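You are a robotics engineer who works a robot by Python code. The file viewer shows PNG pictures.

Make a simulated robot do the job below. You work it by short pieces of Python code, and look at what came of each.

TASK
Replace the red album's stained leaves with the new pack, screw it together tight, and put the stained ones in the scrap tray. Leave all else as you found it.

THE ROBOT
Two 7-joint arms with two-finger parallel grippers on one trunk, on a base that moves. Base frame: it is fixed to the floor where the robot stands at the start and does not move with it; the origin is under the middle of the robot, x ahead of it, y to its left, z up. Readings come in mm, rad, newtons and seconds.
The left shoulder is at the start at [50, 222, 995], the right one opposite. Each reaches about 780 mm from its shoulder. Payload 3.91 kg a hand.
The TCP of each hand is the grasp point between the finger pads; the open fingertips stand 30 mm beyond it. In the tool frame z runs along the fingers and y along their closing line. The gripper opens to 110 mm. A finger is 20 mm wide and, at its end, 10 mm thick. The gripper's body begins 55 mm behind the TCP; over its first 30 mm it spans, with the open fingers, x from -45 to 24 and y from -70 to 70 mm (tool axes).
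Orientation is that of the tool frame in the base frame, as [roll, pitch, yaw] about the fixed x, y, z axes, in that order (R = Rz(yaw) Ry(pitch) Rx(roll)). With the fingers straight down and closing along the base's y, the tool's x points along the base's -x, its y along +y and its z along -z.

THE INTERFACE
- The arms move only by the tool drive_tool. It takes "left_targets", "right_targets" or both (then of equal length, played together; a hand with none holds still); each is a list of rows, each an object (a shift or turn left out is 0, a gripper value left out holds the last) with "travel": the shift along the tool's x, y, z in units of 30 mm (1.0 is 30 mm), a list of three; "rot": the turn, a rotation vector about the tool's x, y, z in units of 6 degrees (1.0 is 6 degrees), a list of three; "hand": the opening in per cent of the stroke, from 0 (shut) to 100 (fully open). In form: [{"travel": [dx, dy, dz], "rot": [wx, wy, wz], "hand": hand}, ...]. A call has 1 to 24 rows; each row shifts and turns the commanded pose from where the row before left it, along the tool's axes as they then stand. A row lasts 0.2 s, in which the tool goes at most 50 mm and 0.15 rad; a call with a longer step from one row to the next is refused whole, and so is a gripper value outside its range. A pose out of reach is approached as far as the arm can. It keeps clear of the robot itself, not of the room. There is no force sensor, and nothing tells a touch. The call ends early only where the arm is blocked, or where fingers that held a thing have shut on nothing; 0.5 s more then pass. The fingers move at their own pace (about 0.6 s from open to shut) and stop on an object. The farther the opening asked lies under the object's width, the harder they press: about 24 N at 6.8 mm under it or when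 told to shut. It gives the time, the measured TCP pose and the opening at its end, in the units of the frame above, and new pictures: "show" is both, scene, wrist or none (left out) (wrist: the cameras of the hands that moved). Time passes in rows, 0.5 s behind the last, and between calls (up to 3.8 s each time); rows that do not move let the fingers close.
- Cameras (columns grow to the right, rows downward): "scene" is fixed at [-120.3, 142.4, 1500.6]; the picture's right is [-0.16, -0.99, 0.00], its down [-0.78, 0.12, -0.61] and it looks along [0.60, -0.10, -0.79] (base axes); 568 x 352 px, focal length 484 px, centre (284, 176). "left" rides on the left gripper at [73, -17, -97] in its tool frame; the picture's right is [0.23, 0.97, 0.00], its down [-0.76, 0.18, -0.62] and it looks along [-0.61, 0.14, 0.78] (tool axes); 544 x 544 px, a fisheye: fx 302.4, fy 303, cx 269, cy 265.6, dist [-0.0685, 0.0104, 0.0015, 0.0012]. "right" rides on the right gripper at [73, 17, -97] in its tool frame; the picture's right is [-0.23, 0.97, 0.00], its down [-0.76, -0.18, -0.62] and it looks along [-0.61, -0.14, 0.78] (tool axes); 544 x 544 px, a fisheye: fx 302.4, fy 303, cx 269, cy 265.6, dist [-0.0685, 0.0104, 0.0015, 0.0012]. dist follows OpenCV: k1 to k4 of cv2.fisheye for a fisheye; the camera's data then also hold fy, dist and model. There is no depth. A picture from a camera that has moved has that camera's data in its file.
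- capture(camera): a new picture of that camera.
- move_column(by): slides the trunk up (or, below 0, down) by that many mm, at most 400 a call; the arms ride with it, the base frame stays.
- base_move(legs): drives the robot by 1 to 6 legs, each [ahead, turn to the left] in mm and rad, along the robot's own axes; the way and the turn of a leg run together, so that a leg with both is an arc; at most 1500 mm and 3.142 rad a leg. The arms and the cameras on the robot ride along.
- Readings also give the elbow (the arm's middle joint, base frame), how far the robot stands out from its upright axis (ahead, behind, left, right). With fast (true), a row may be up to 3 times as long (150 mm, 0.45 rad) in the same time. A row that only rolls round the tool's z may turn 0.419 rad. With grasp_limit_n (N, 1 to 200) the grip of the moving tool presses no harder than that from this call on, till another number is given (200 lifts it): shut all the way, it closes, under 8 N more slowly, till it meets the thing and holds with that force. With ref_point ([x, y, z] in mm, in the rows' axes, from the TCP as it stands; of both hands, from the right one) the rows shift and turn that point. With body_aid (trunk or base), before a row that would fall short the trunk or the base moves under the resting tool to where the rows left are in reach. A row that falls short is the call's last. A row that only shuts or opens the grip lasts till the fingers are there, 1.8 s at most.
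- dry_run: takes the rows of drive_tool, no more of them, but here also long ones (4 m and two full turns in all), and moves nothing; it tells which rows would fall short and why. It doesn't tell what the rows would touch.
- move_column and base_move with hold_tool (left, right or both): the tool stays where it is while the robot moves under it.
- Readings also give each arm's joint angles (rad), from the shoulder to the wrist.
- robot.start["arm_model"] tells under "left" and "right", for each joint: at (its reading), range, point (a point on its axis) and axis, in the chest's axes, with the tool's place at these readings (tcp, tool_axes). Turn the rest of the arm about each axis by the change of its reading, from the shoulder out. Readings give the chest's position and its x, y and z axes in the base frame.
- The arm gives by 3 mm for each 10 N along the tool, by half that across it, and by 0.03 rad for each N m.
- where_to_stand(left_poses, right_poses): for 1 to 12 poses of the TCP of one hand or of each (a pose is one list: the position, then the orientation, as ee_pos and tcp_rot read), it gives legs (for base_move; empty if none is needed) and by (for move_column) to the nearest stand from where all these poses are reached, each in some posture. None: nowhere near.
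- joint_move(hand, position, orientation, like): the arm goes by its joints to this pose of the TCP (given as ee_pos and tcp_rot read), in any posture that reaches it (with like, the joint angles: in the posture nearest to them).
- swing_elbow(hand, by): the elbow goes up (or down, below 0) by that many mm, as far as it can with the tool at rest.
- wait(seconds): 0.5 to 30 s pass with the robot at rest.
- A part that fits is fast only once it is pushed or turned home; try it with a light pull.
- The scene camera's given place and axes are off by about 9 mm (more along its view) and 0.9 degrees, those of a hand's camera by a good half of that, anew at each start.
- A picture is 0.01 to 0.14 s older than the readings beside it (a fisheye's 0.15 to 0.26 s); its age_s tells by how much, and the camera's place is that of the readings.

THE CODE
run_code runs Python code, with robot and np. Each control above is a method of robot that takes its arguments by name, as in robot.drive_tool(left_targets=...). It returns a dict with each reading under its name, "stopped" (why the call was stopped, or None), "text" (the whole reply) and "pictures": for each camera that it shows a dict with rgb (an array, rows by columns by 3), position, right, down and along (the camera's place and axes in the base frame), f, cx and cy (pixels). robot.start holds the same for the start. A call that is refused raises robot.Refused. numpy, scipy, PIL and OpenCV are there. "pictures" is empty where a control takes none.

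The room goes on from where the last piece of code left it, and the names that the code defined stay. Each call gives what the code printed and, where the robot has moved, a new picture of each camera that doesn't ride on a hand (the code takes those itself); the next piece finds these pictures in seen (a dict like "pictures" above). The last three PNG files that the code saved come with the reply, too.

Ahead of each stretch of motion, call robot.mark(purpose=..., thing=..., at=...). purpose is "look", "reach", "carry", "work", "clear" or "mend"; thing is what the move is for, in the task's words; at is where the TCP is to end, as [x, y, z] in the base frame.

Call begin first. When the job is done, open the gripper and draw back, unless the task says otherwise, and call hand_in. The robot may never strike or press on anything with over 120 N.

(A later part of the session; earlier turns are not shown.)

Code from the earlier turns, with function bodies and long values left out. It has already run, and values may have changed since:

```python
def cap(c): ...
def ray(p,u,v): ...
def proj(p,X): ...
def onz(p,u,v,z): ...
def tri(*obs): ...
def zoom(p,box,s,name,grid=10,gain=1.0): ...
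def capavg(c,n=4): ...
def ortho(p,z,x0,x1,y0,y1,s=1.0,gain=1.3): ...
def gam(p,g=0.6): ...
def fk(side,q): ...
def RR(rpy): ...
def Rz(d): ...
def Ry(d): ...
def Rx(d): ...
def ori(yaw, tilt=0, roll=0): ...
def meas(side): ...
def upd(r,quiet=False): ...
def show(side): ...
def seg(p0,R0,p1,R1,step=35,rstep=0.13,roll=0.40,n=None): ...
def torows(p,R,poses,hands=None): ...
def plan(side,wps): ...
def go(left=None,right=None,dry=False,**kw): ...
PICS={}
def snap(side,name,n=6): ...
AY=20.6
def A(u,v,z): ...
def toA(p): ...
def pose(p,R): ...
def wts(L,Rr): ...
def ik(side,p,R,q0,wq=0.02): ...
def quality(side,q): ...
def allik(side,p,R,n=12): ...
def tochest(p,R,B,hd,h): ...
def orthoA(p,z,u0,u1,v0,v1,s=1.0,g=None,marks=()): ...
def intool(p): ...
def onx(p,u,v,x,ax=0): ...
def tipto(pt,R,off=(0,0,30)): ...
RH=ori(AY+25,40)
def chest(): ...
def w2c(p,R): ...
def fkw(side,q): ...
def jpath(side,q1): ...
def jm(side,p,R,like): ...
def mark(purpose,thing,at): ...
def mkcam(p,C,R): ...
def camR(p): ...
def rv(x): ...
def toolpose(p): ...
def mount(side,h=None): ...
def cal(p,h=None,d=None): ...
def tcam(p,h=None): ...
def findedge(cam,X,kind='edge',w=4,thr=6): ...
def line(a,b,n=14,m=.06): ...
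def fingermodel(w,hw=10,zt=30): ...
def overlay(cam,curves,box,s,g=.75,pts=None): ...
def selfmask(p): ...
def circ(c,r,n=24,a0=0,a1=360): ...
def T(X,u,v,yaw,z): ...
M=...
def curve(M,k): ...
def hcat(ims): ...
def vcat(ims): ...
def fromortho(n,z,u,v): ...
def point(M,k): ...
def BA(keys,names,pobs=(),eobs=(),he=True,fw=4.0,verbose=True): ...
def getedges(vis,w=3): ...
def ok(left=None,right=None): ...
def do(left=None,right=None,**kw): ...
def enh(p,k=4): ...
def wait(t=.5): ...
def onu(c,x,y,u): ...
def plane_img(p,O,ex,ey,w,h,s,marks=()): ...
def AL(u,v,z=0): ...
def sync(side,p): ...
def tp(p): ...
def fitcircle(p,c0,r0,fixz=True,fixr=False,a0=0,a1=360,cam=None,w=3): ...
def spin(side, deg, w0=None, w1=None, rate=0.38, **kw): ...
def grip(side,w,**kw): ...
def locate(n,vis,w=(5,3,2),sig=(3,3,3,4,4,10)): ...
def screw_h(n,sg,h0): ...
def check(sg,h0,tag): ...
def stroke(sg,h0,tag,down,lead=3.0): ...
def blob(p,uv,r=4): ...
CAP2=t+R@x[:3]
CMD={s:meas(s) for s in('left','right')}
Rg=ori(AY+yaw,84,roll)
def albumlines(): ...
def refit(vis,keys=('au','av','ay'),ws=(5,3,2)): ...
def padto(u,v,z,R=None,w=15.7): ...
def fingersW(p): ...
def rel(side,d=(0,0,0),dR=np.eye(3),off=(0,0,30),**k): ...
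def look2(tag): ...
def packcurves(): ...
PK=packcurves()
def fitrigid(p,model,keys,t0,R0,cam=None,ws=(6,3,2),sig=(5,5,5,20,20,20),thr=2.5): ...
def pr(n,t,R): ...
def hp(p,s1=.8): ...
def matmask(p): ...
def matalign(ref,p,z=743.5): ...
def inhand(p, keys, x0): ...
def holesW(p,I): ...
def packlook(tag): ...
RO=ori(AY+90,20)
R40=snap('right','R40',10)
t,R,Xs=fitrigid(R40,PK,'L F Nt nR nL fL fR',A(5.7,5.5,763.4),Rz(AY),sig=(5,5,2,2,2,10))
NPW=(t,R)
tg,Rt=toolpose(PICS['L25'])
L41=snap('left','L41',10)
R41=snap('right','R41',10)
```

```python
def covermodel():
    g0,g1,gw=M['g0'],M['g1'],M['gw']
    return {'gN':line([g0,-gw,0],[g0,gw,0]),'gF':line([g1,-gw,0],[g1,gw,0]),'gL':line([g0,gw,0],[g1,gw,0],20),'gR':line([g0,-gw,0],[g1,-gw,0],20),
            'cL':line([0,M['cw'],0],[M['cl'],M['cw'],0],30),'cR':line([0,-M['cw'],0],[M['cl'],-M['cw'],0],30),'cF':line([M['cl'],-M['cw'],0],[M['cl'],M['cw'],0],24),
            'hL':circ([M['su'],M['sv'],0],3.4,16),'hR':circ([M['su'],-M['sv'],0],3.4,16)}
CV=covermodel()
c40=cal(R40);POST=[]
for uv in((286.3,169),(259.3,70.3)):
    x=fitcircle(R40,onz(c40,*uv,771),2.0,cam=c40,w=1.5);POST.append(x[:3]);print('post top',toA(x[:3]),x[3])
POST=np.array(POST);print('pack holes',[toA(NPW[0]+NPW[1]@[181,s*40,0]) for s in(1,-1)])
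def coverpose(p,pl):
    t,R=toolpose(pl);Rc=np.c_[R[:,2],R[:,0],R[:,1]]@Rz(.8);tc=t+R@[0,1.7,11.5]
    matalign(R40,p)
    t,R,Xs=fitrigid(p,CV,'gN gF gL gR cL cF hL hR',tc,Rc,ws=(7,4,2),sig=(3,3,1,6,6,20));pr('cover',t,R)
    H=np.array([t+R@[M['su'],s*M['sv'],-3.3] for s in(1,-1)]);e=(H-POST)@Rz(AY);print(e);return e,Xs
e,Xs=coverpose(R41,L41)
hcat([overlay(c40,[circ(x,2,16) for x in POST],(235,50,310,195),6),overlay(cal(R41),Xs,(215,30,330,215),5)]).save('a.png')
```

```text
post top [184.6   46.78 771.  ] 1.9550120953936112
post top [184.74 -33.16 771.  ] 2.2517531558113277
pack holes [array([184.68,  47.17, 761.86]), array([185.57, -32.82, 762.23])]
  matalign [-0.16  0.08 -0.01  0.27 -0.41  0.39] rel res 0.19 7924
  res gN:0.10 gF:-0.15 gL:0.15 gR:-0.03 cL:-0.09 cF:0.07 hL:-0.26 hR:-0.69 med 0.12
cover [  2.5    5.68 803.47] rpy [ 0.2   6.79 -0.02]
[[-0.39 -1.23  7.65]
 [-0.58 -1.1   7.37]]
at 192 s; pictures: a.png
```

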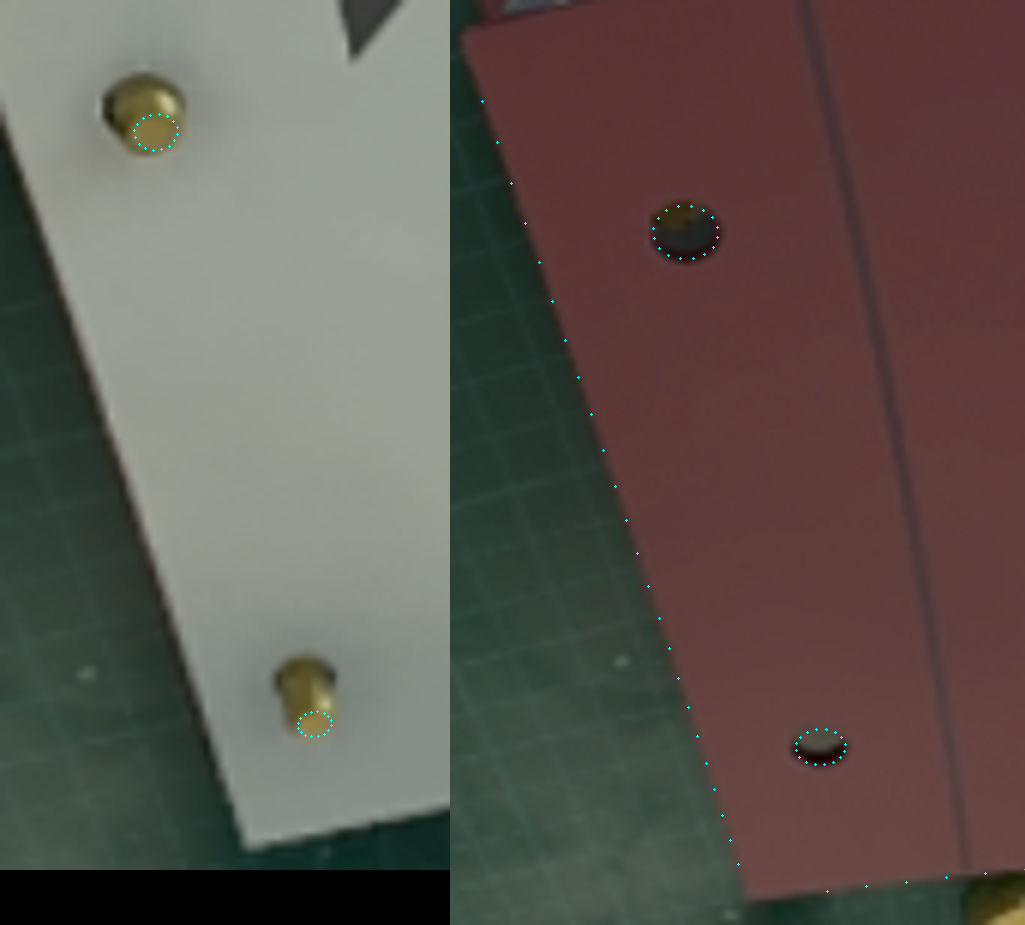

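```python
def covlook(tag):
    wait();a=snap('left','L'+tag);b=snap('right','R'+tag,8);pr('tool',*toolpose(a));e,Xs=coverpose(b,a)
    hcat([overlay(cal(b),[],(215,30,330,215),5),overlay(cal(a),[],(170,30,340,260),3).rotate(90,expand=True)]).save('a.png');return e
do([rel('left',(.5,1.1,-5.5),n=3)]);e=covlook('42')
```

```text
left [350.7 348.5 794.4] rpy [ 95.91  -0.34 109.78] w 3.1 err [-0.47  1.   -1.17] [ 0.15 -0.11 -0.17] q [0.846, 0.771, -1.944, 2.246, -0.916, -1.464, 0.241] t 192.6
tool [ -9.23   7.28 794.87] rpy [95.83 -0.26 89.09]
  matalign [-0.15  0.01  0.01  0.01 -0.38  0.26] rel res 0.2 7911
  res gN:0.09 gF:-0.16 gL:0.19 gR:-0.04 cL:-0.11 cF:0.06 hL:-0.22 hR:-0.58 med 0.13
cover [  3.4    6.91 798.05] rpy [ 0.2   6.83 -0.02]
[[ 0.49 -0.02  2.12]
 [ 0.29  0.11  1.84]]
at 193 s; pictures: scene, a.png
```

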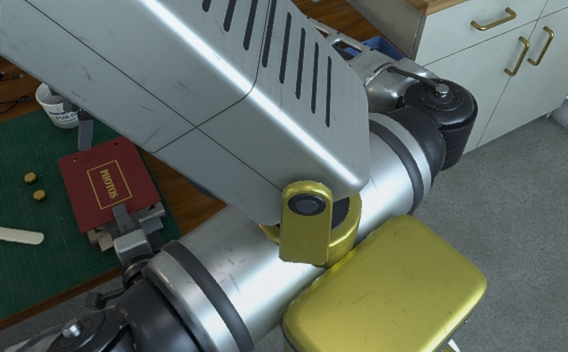

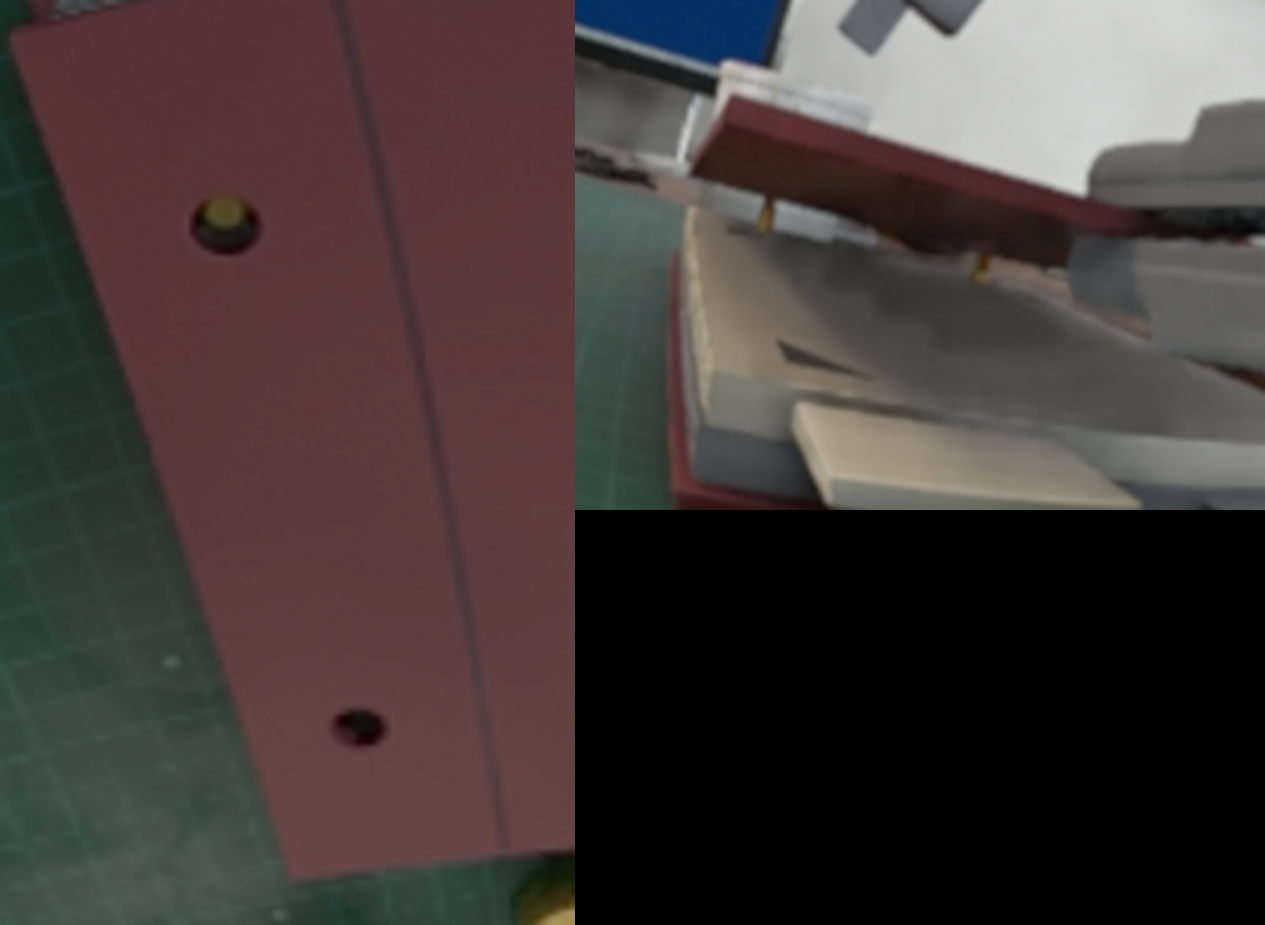

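```python
do([rel('left',(-.5,0,-8),n=5)]);e=covlook('43')
```

```text
left [350.8 348.2 788. ] rpy [ 95.74  -0.23 109.72] w 3.1 err [0.1  0.88 0.43] [ 0.1  -0.32 -0.23] q [0.834, 0.766, -1.948, 2.222, -0.932, -1.459, 0.258] t 194.4
tool [ -9.1    7.34 787.91] rpy [95.65 -0.27 89.15]
  matalign [-0.11  0.1   0.03  0.01 -0.29  0.35] rel res 0.2 8008
  res gN:0.06 gF:-0.08 gL:0.23 gR:0.09 cL:-0.04 cF:0.08 hL:0.52 hR:1.26 med 0.15
cover [  3.47   7.34 791.04] rpy [ 0.18  6.57 -0.16]
[[ 0.77 -0.02 -4.1 ]
 [ 0.38  0.11 -4.35]]
at 195 s; pictures: scene, a.png
```

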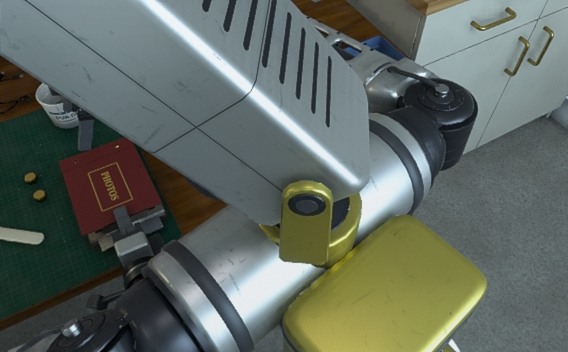

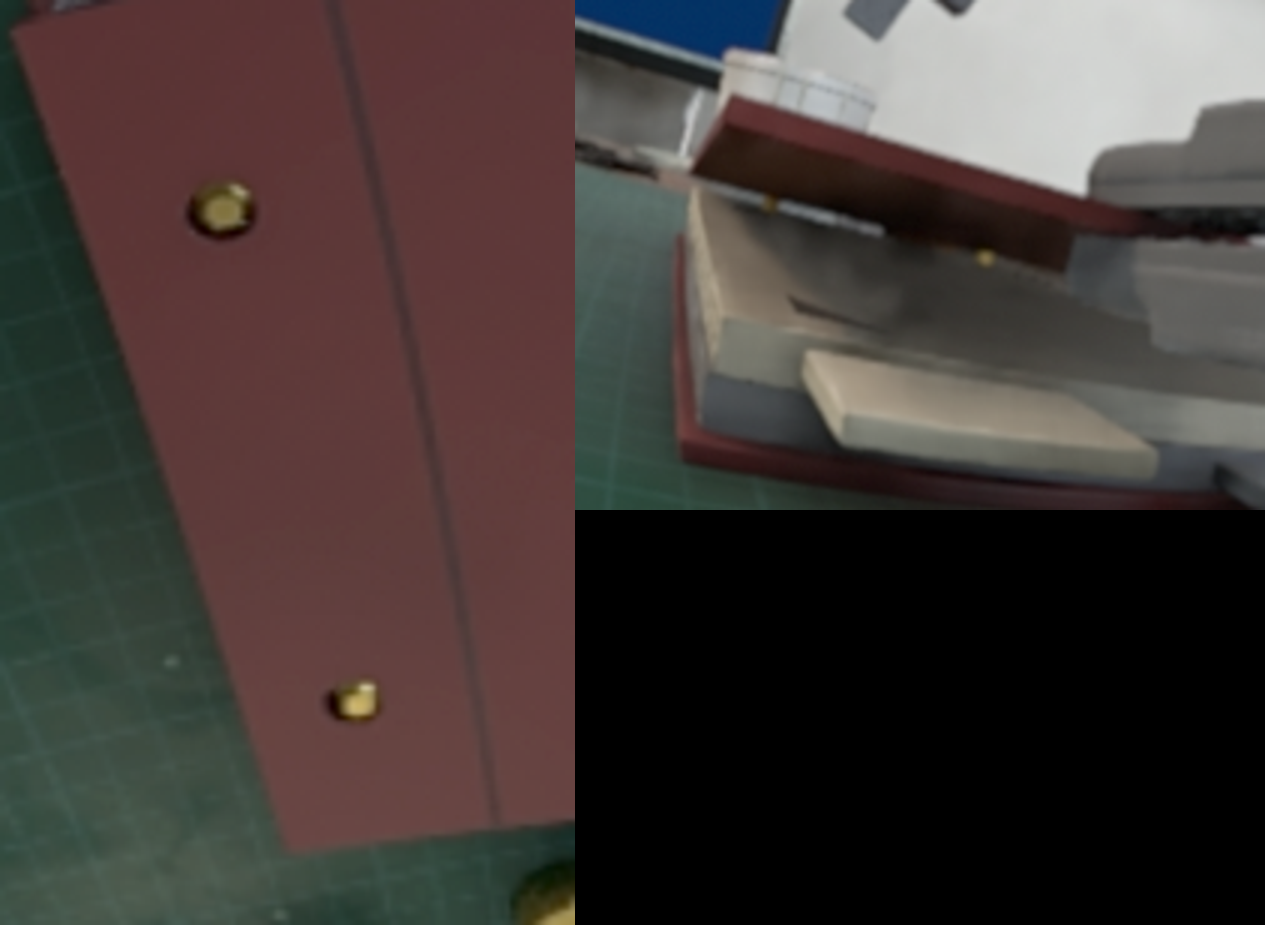

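```python
mark('clear',"red album's front cover",tipto(A(-28,8,771),Rg))
grip('left',16)
do([rel('left',(-16.5,-1,0),n=5)]);look2('44')
overlay(cal(PICS['R44']),[],(150,30,544,300),3).save('b.png')
```

```text
left [350.8 348.1 787.8] rpy [ 96.14  -0.57 109.66] w 16.2 err [0.1  0.78 0.23] [ 0.29  0.18 -0.29] q [0.836, 0.768, -1.946, 2.225, -0.922, -1.457, 0.25] t 195.5
left [334.6 341.6 787.8] rpy [ 96.03  -0.52 109.61] w 16.2 err [-1.01  1.02  0.23] [ 0.28  0.05 -0.34] q [0.803, 0.782, -1.967, 2.258, -0.969, -1.487, 0.237] t 196.8
lower pad tip [array([  2.85,  16.56, 776.76]), array([  2.51,  -3.43, 776.59])]
at 197 s; pictures: scene, a.png, b.png
```

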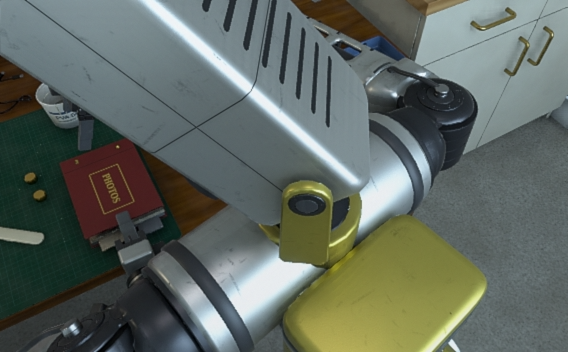

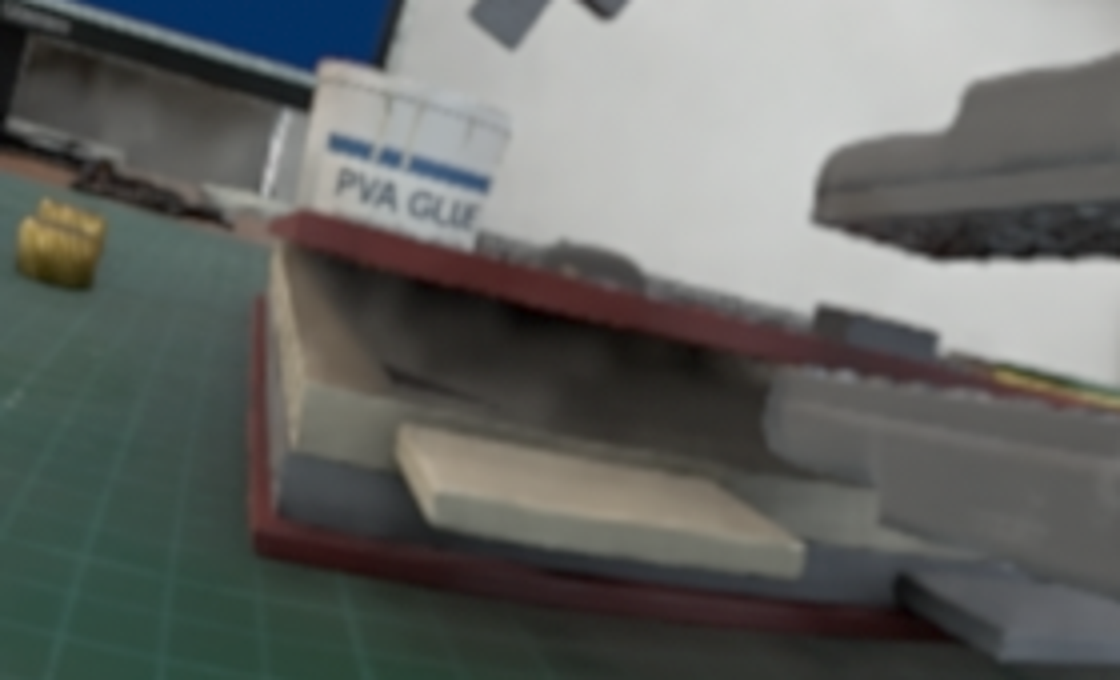

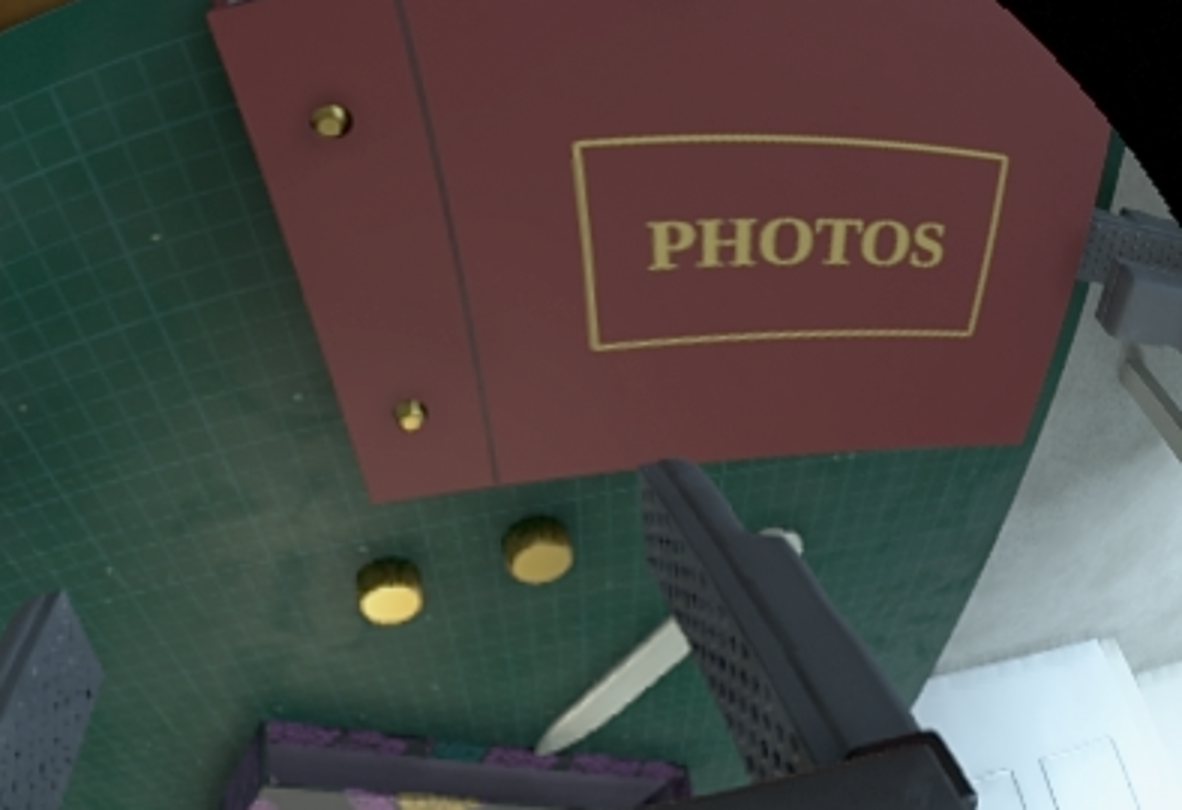

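```python
do([rel('left',(.3,-.5,-15),n=5),rel('left',(-6,-.5,-15),n=1),dict(p=tipto(A(-28,8,772),Rg),R=Rg,n=3)]);wait()
R45=snap('right','R45');L45=snap('left','L45')
overlay(cal(L45),[],(170,30,340,260),4).rotate(90,expand=True).save('b.png')
refit({'R45':'gN gF gL gR cr cL cF'})
CMD['left']=toolpose(L45);CMD['right']=toolpose(R45)
wl=[dict(p=A(-68,60,779),R=Rg,n=2,w=36),dict(p=A(-78,150,788),R=ori(AY-3,66,72)),dict(p=A(-20,180,826),R=ori(AY,42,35)),dict(p=A(120,145,835),R=ori(AY+30,5)),dict(p=CAP2+[0,0,52],R=ori(AY+110),rstep=.145)]
n=len(plan('left',wl)[0]);print(n)
wr=[dict(p=tipto(A(53,4,790),RH,(10,0,30)),R=RH,n=n-8,w=100),dict(p=tipto(A(53,4,770),RH,(10,0,30)),n=4),dict(p=tipto(A(53,4,763),RH,(10,0,30)),n=4)]
mark('reach',"red album's right screw cap",CAP2+[0,0,21])
do(wl,wr);wait();show('right')
L46=snap('left','L46');R46=snap('right','R46')
t,R=toolpose(L46);c0=R.T@(CAP2-t);x=fitcircle(L46,c0,9.4,w=5);print(c0,x);CAP2=t+R@x[:3];print('cap2',toA(CAP2))
vcat([overlay(tcam(L46),[circ(x[:3],x[3],40)],(100,60,450,300),3),overlay(cal(R46),[],(100,150,500,330),3)]).save('a.png')
```

```text
left [302.9 334.1 775.8] rpy [ 96.03   0.11 107.49] w 16.2 err [-0.64  0.78  0.66] [-0.12 -0.01 -0.11] q [0.754, 0.831, -2.047, 2.269, -1.1, -1.487, 0.29] t 199.5
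au=2.21(0.48) av=5.71(0.61) ay=0.28(0.15)
{'left': array([ -0.7 ,   4.27,  -3.35,   1.79, -13.3 ,  -6.92]), 'right': array([  1.03,   0.9 ,  -5.95, -12.97,  -4.01,  11.72])} [0.01 0.01 0.01 0.01 0.01 0.01 0.01 0.01 0.01 0.01 0.01 0.01]
{'R45': [-0.0, -0.0, -0.3, 1.2, -1.8, 0.0]}
R45.gN:0.62/0.04 R45.cL:-0.30/0.28 R45.cF:0.33/0.21 med 0.17919535119645122
33
left [462.  519.5 808.8] rpy [-179.62   -0.17  -49.62] w 36.1 err [ 1.08 -2.07  1.1 ] [ 0.11 -0.4  -0.22] q [1.421, 0.499, -1.518, 1.175, 1.454, -1.497, 2.374] t 208.2
right [399.2 358.8 796.5] rpy [-179.91   40.28 -134.53] w 99.5 err [-1.87  0.01  4.09] [ 0.15 -0.25 -0.19] q [1.421, 0.059, -1.841, 1.829, 0.637, -1.419, 1.742] t 208.2
right [399.1 358.9 796.4] rpy [-179.85   40.28 -134.59] w 99.5 err [-1.97  0.11  3.99] [ 0.12 -0.28 -0.28] q [1.421, 0.058, -1.841, 1.829, 0.637, -1.419, 1.744] t 208.7
[-1.43 -1.34 52.76] [-1.12 -0.43 52.76  9.47]
cap2 [155.  129.8 755.7]
at 209 s; pictures: scene, b.png, a.png
```

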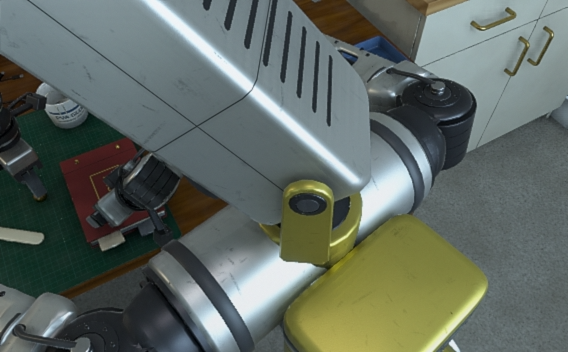

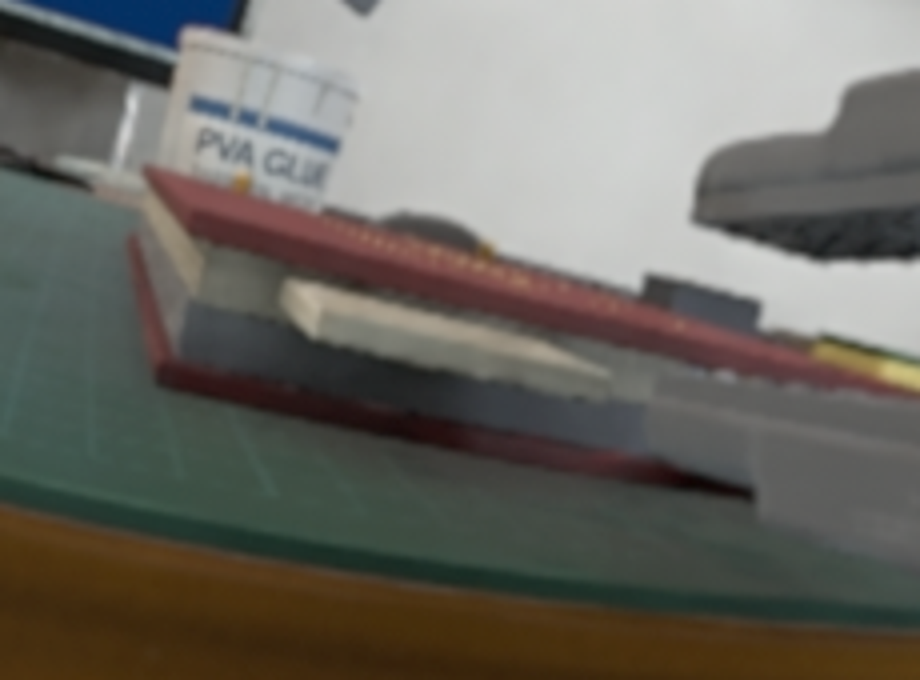

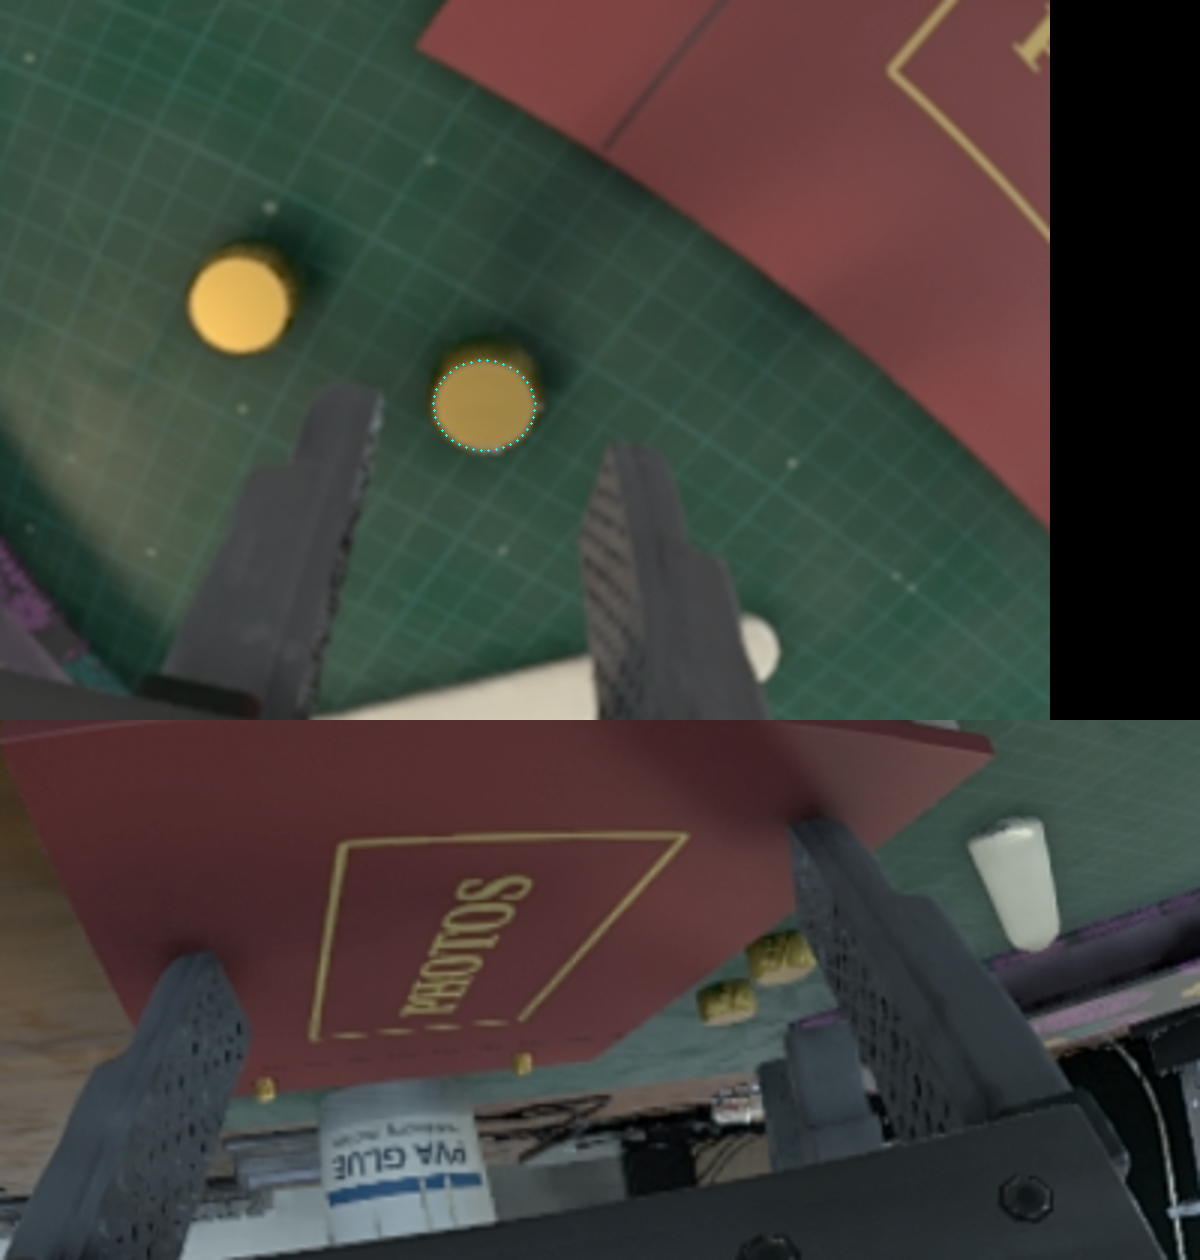

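```python
CMD['left']=toolpose(L46)
do([dict(p=CAP2+[0,0,21],R=ori(AY+125),n=4)]);wait()
def capin(tag,ref=None):
    p=snap('left','L'+tag)
    if ref is not None:matalign(ref,p)
    cal(p);t,R=tp(p);x=fitcircle(p,[0,0,t[2]-755.7],9.4,w=5);print('tool',toA(t),'cap in tool',x)
    overlay(tcam(p),[circ(x[:3],x[3],40)],(170,160,350,300),5).save('a.png');return x
x=capin('47',L46)
```

```text
left [461.1 522.1 775.4] rpy [-179.97   -0.11  -34.32] w 36.1 err [ 0.68  1.36 -1.3 ] [-0.04 -0.11  0.08] q [1.386, 0.482, -1.56, 1.129, 1.456, -1.431, 2.618] t 210.0
  matalign [-0.17 -0.35  0.48  0.6   0.44 -0.63] rel res 0.5 6106
tool [155.84 130.27 776.05] cap in tool [-0.1   0.91 20.35  9.4 ]
at 210 s; pictures: scene, a.png
```

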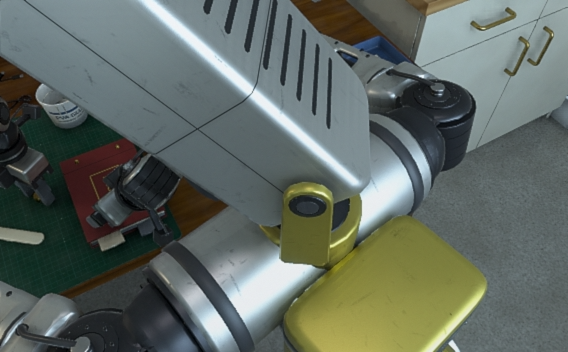

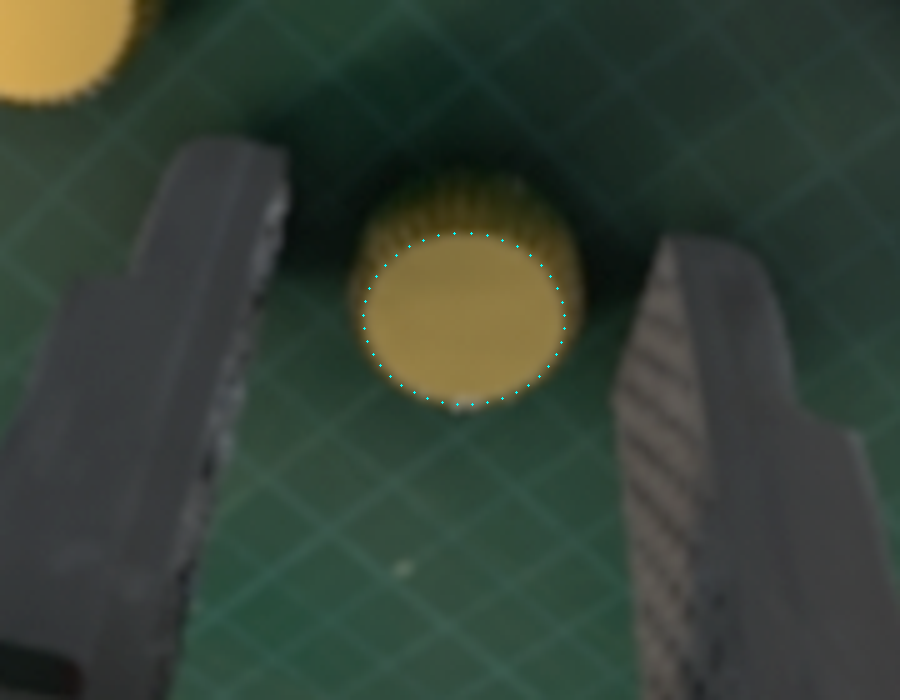

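```python
grip('left',0);CZ=x[2];CMD['left']=tp(PICS['L47'])
def overpost(sg,hd,tag):
    P=AL(M['su'],sg*M['sv'],0)
    do([dict(d=[0,0,30],n=2),dict(p=AL(M['su']-10,95,830),n=2),dict(p=P+[0,0,836],R=ori(AY+hd),step=30)]);wait()
    p=snap('left','L'+tag,10);locate('L'+tag,'gN gF gL gR cr cL')
    c=cal(p);x=fitcircle(p,P+[0,0,771.7],2.1,cam=c,w=2.5);print('post',toA(x[:3]),x[3],'model',toA(P))
    y=fitcircle(p,[0,0,CZ],9.4);print('cap in tool',y)
    uv=proj(c,x[:3])[0].round().astype(int)
    hcat([overlay(c,[curve(M,k) for k in'gN gF gL gR cr cL'.split()],(150,80,450,330),3),overlay(c,[circ(x[:3],x[3],16),circ(x[:3]-[0,0,4.6],3.0,16)],(uv[0]-20,uv[1]-20,uv[0]+20,uv[1]+20),14)]).save('a.png')
    return x[:3],y[:3]
mark('carry',"red album's right screw cap",AL(M['su'],-M['sv'],803))
PT,CI=overpost(-1,126,'48')
```

```text
left [460.9 521.8 775.6] rpy [-179.97   -0.11  -34.38] w 21.0 err [ 0.48  1.06 -1.1 ] [-0.04 -0.11  0.02] q [1.386, 0.483, -1.56, 1.133, 1.456, -1.431, 2.62] t 211.0
left [547.6 380.2 835.8] rpy [179.91   0.17 -33.29] w 21.0 err [ 1.    1.33 -0.2 ] [0.02 0.19 0.11] q [1.48, 0.07, -1.513, 0.927, 1.468, -1.559, 2.836] t 213.2
L48 located [-0.41 -0.77  0.38 -0.01  0.07  1.28] res 0.02
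post [184.6  -33.97 771.7 ] 2.226387543943195 model [185.75 -33.32   0.  ]
cap in tool [ 0.1   0.14 20.35  9.27]
at 214 s; pictures: scene, a.png
```

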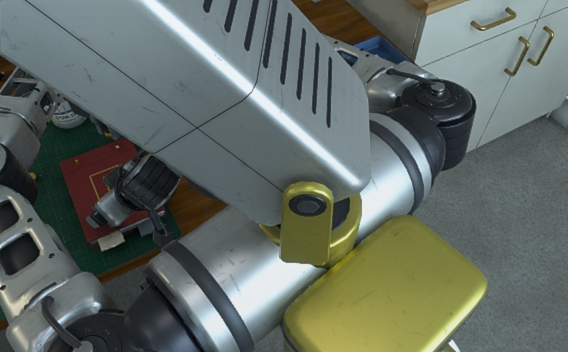

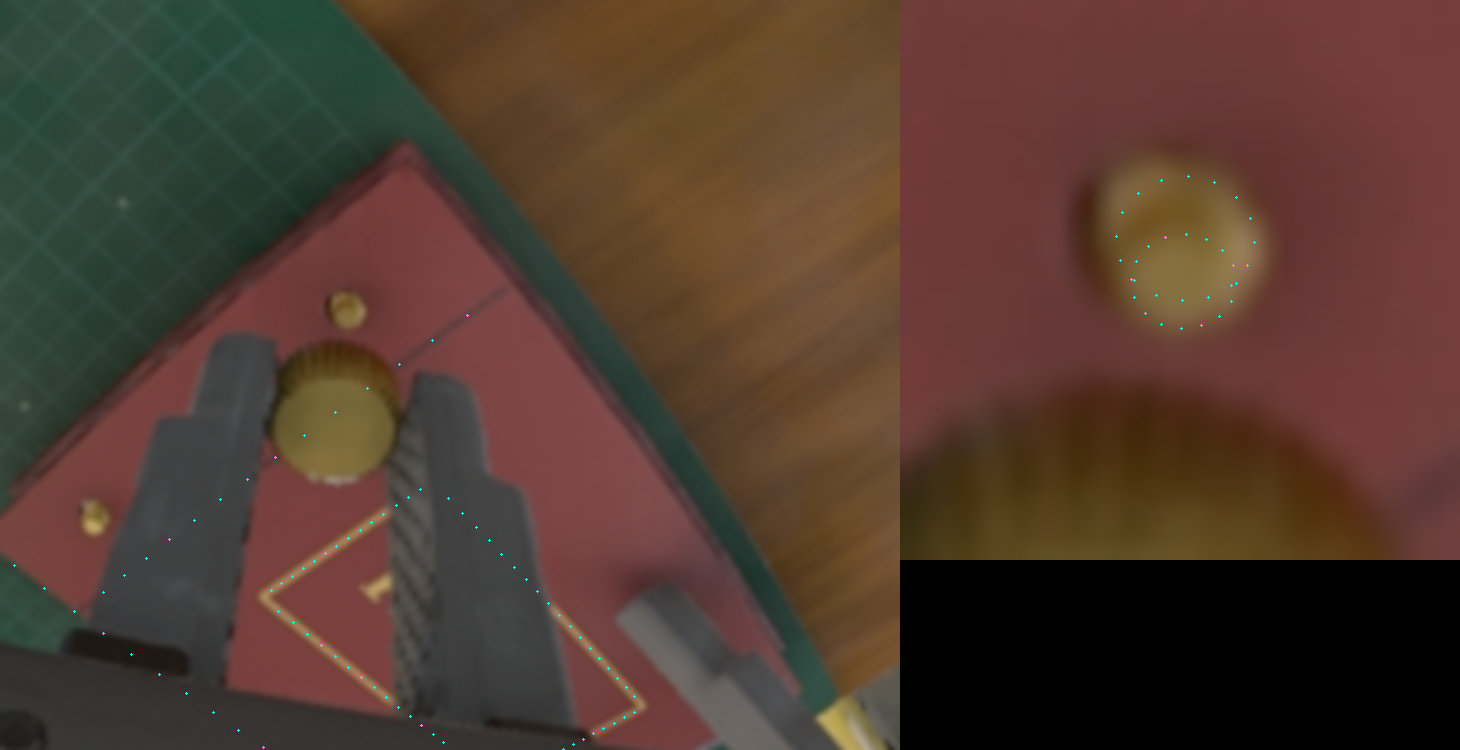

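```python
PT=A(184.85,-34.3,772.5);CMD['left']=tp(PICS['L48'])
def capoff(tag,sg):
    wait();p=snap('left','L'+tag);q=snap('right','R'+tag);locate('L'+tag,'gN gF gL gR cr '+('cL' if sg<0 else 'cR'))
    t,R=tp(p);e=Rz(-AY)@(t+R@(CI+[0,0,12.2])-PT);print('cap bottom - post tip',e,'tilt',np.degrees(R[:2,2]))
    vcat([overlay(cal(p),[],(170,150,370,280),6),overlay(cal(q),[],(160,235,320,295),7)]).save('a.png');return e
do([dict(p=PT+[0,0,CZ+12.2+2.5],R=ori(AY+126),n=5)]);e=capoff('49',-1)
```

```text
left [545.8 377.5 807.6] rpy [179.91   0.17 -33.29] w 21.0 err [-0.3  -0.13  0.05] [0.02 0.19 0.11] q [1.428, 0.063, -1.525, 0.916, 1.436, -1.515, 2.836] t 215.0
L49 located [ 0.01  0.   -0.01  0.02  0.01  0.18] res 0.01
cap bottom - post tip [-0.49 -0.47  2.7 ] tilt [-0.11 -0.06]
at 216 s; pictures: scene, a.png
```

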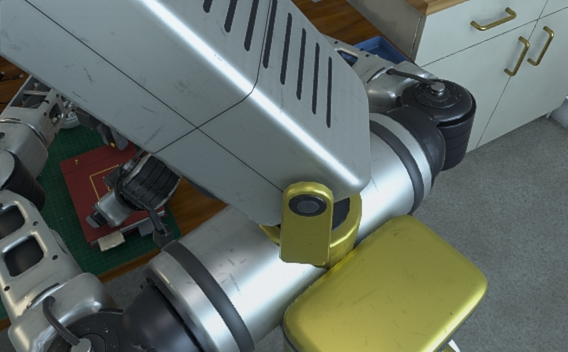

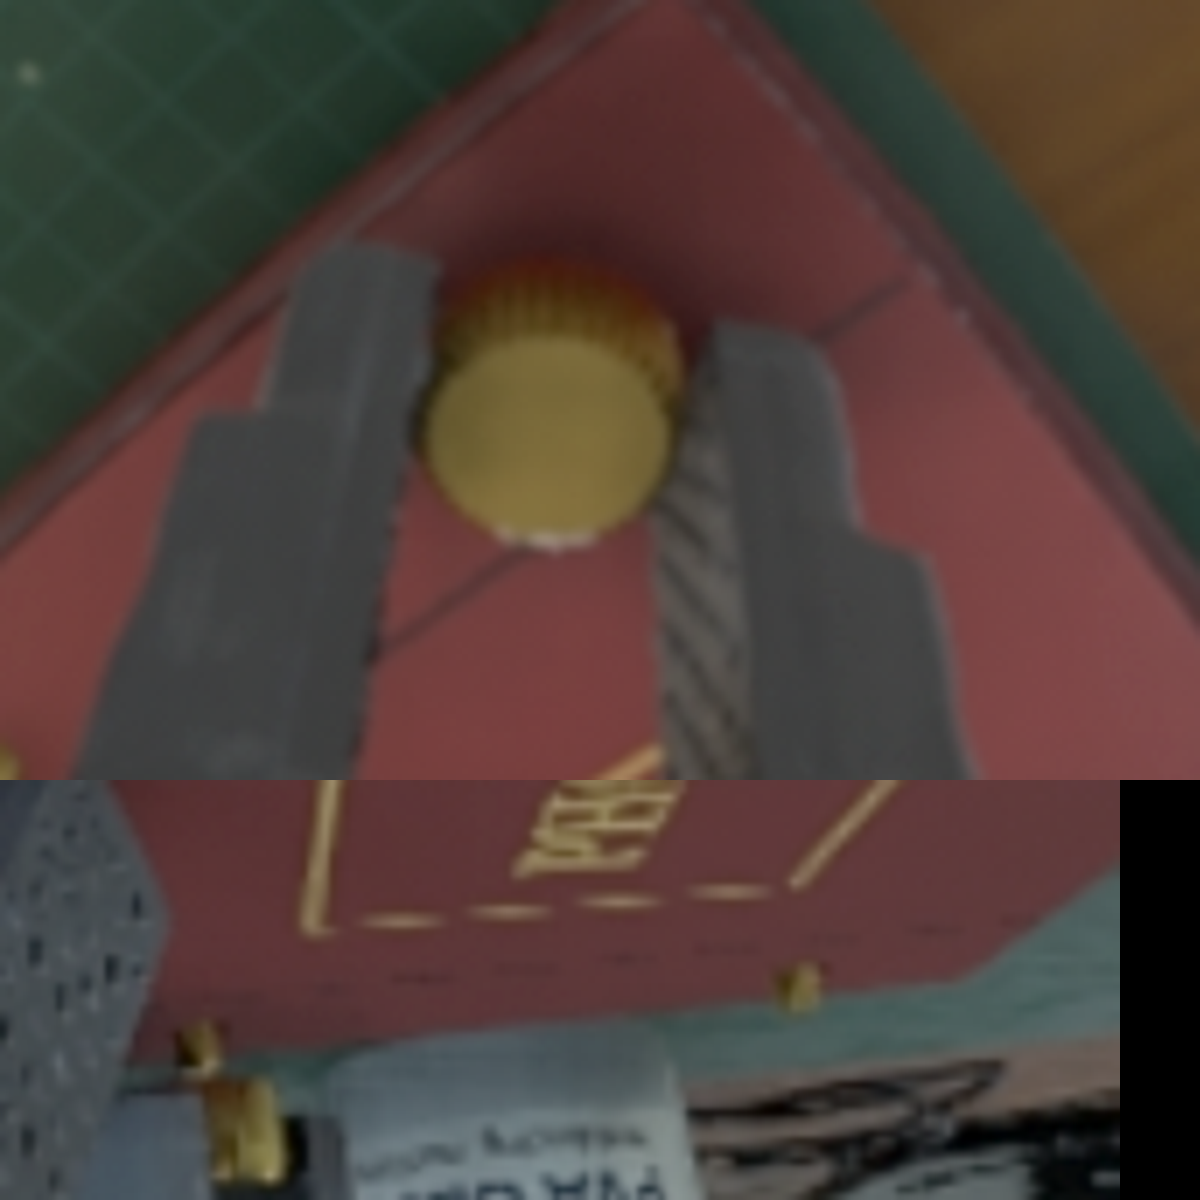

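```python
mark('work',"red album's right screw",PT+[0,0,26.5])
do([rel('left',(.4,.4,-5.7),n=4)]);e=capoff('50',-1)
```

```text
left [547.  378.5 803.7] rpy [179.91   0.23 -33.4 ] w 21.0 err [0.67 0.35 1.85] [ 0.05  0.24 -0.  ] q [1.421, 0.054, -1.527, 0.899, 1.433, -1.51, 2.826] t 216.5
L50 located [0.56 0.18 0.3  0.11 0.12 1.24] res 0.05
cap bottom - post tip [ 0.56 -0.05 -1.41] tilt [-0.23  0.03]
at 217 s; pictures: scene, a.png
```

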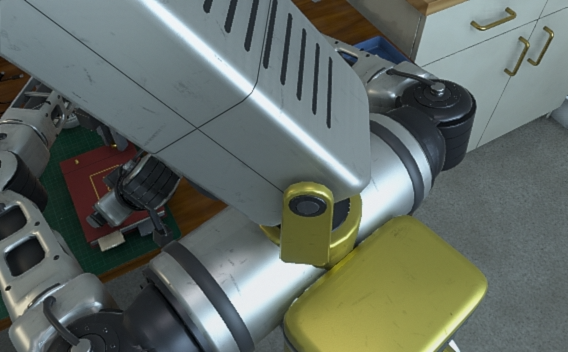

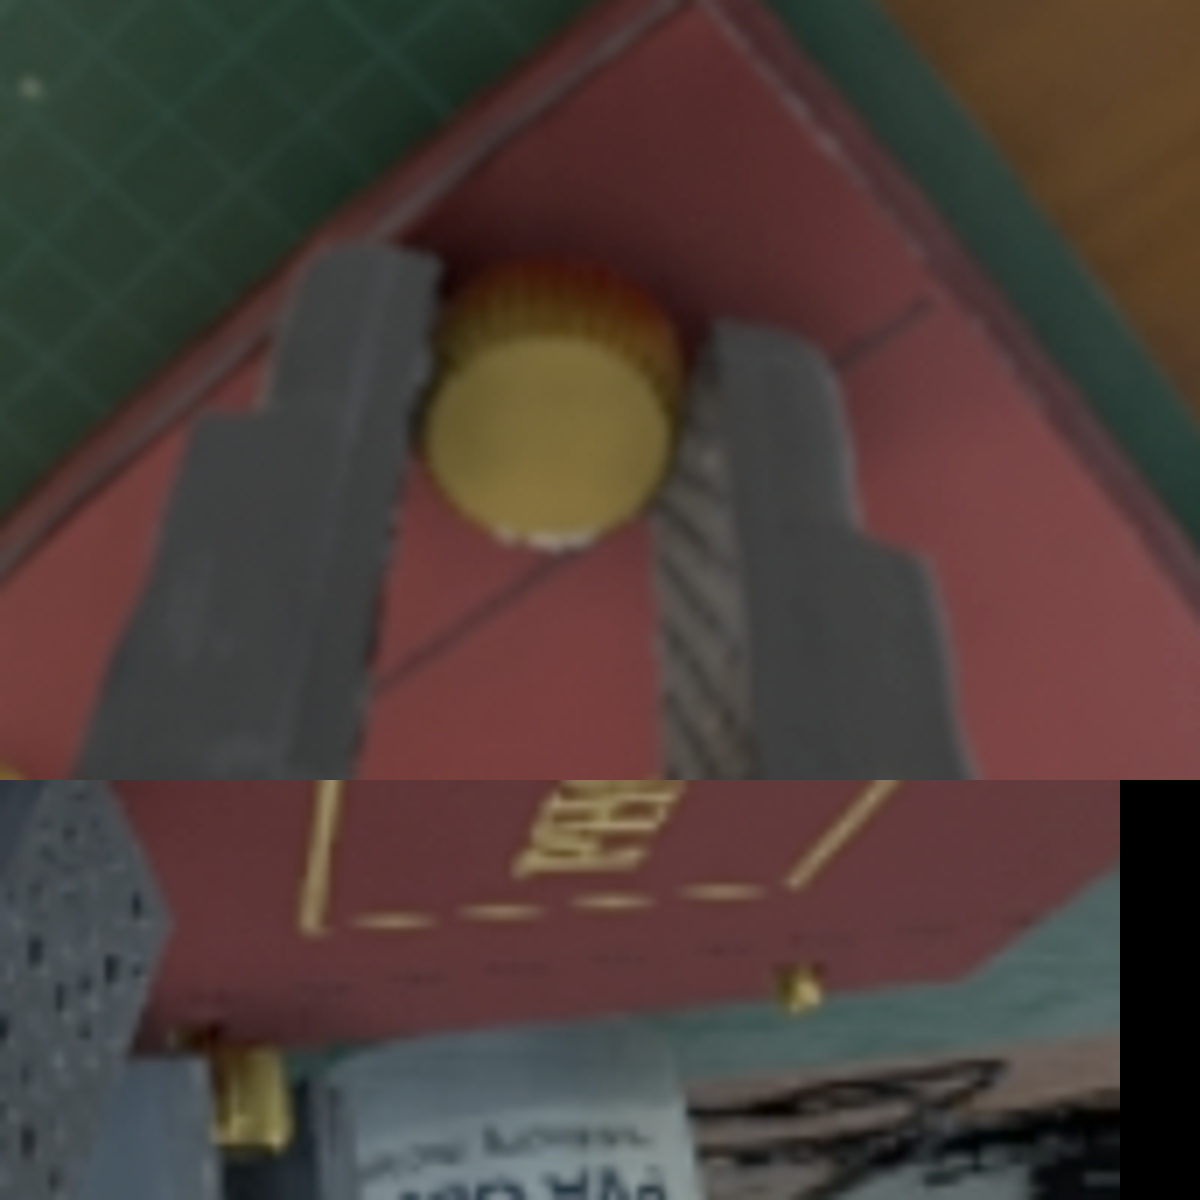

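```python
spin('left',-322);e=capoff('51',-1)
```

```text
left [546.1 378.3 802.3] rpy [-180.02    0.11    4.76] w 21.0 err [-0.23  0.15  0.45] [-0.03  0.11  0.16] q [1.468, 0.056, -1.634, 0.904, 1.531, -1.454, -2.786] t 220.4
L51 located [ 1.05 -0.18  1.13  0.39  0.09  3.78] res 0.06
cap bottom - post tip [ 1.18 -0.02 -1.46] tilt [-0.11  0.02]
at 221 s; pictures: scene, a.png
```

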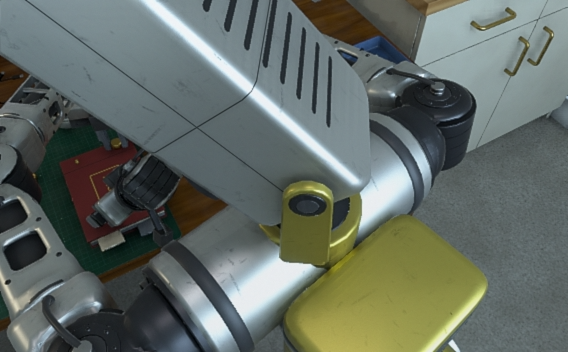

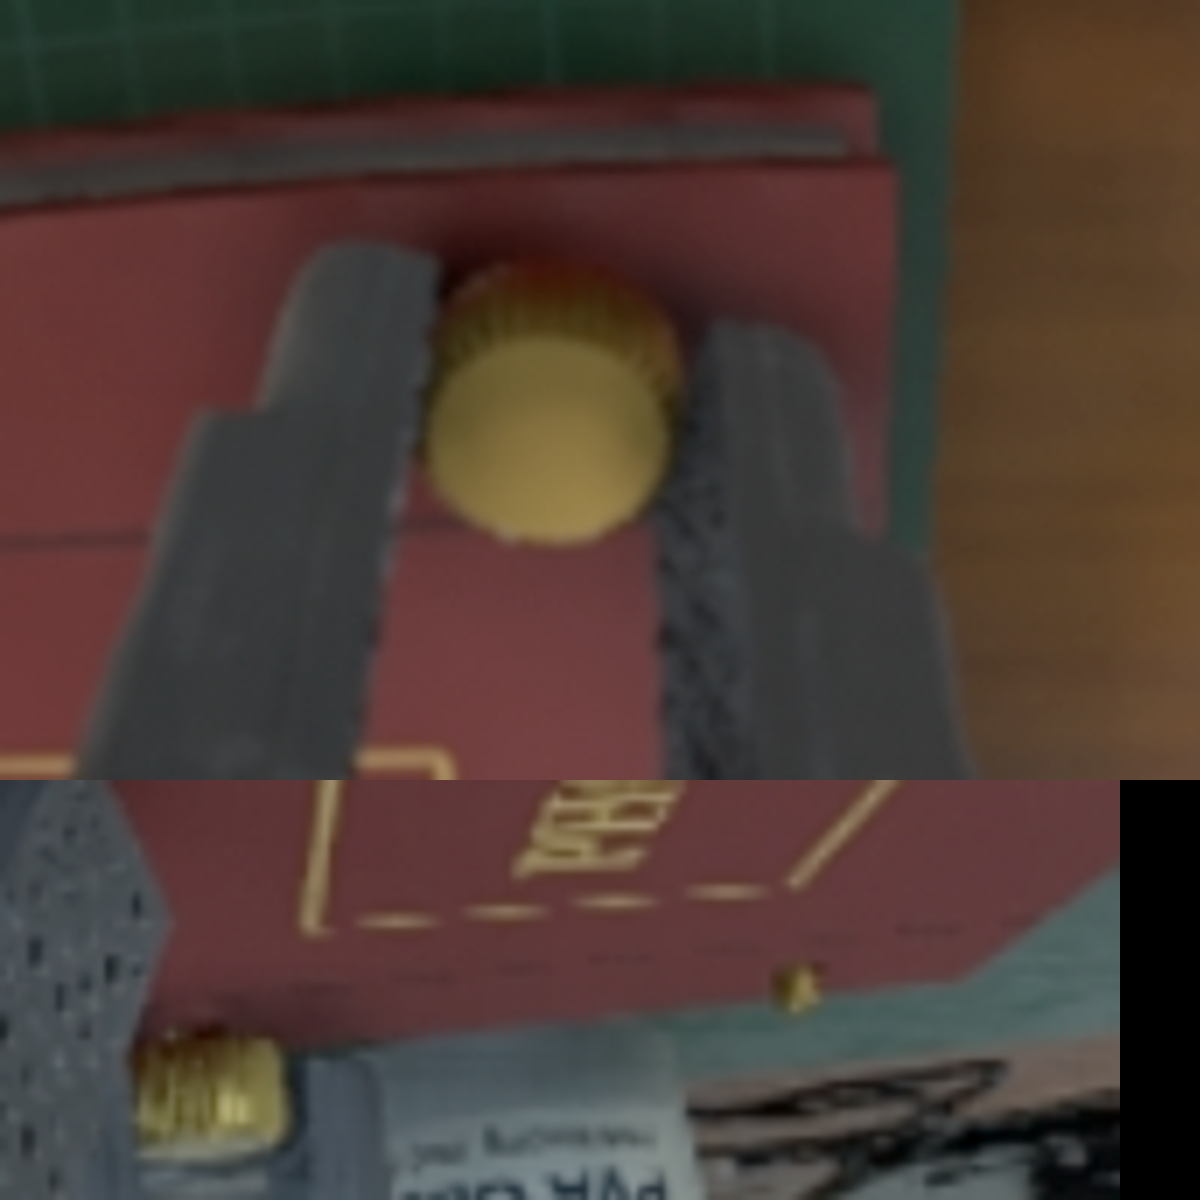

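```python
go([dict(d=[0,0,3.5],n=2)]);e=capoff('52',-1);show('left')
hcat([overlay(cal(PICS[n]),[],(165,255,215,300),9) for n in('R15','R51','R52')]).save('b.png')
```

```text
left [547.7 378.1 804.3] rpy [-179.97   -0.17    4.76] w 21.0 err [ 1.37 -0.05 -1.05] [ 0.05 -0.17  0.16] q [1.468, 0.061, -1.632, 0.913, 1.529, -1.454, -2.78] t 221.7
L52 located [ 0.59 -0.55 -0.97 -0.03  0.07  0.35] res 0.09
cap bottom - post tip [ 1.07  0.08 -1.47] tilt [0.12 0.11]
left [547.6 378.4 804.7] rpy [-179.97   -0.17    4.87] w 21.0 err [ 1.27  0.25 -0.65] [ 0.05 -0.17  0.27] q [1.47, 0.063, -1.632, 0.913, 1.529, -1.456, -2.779] t 222.2
at 222 s; pictures: scene, a.png, b.png
```

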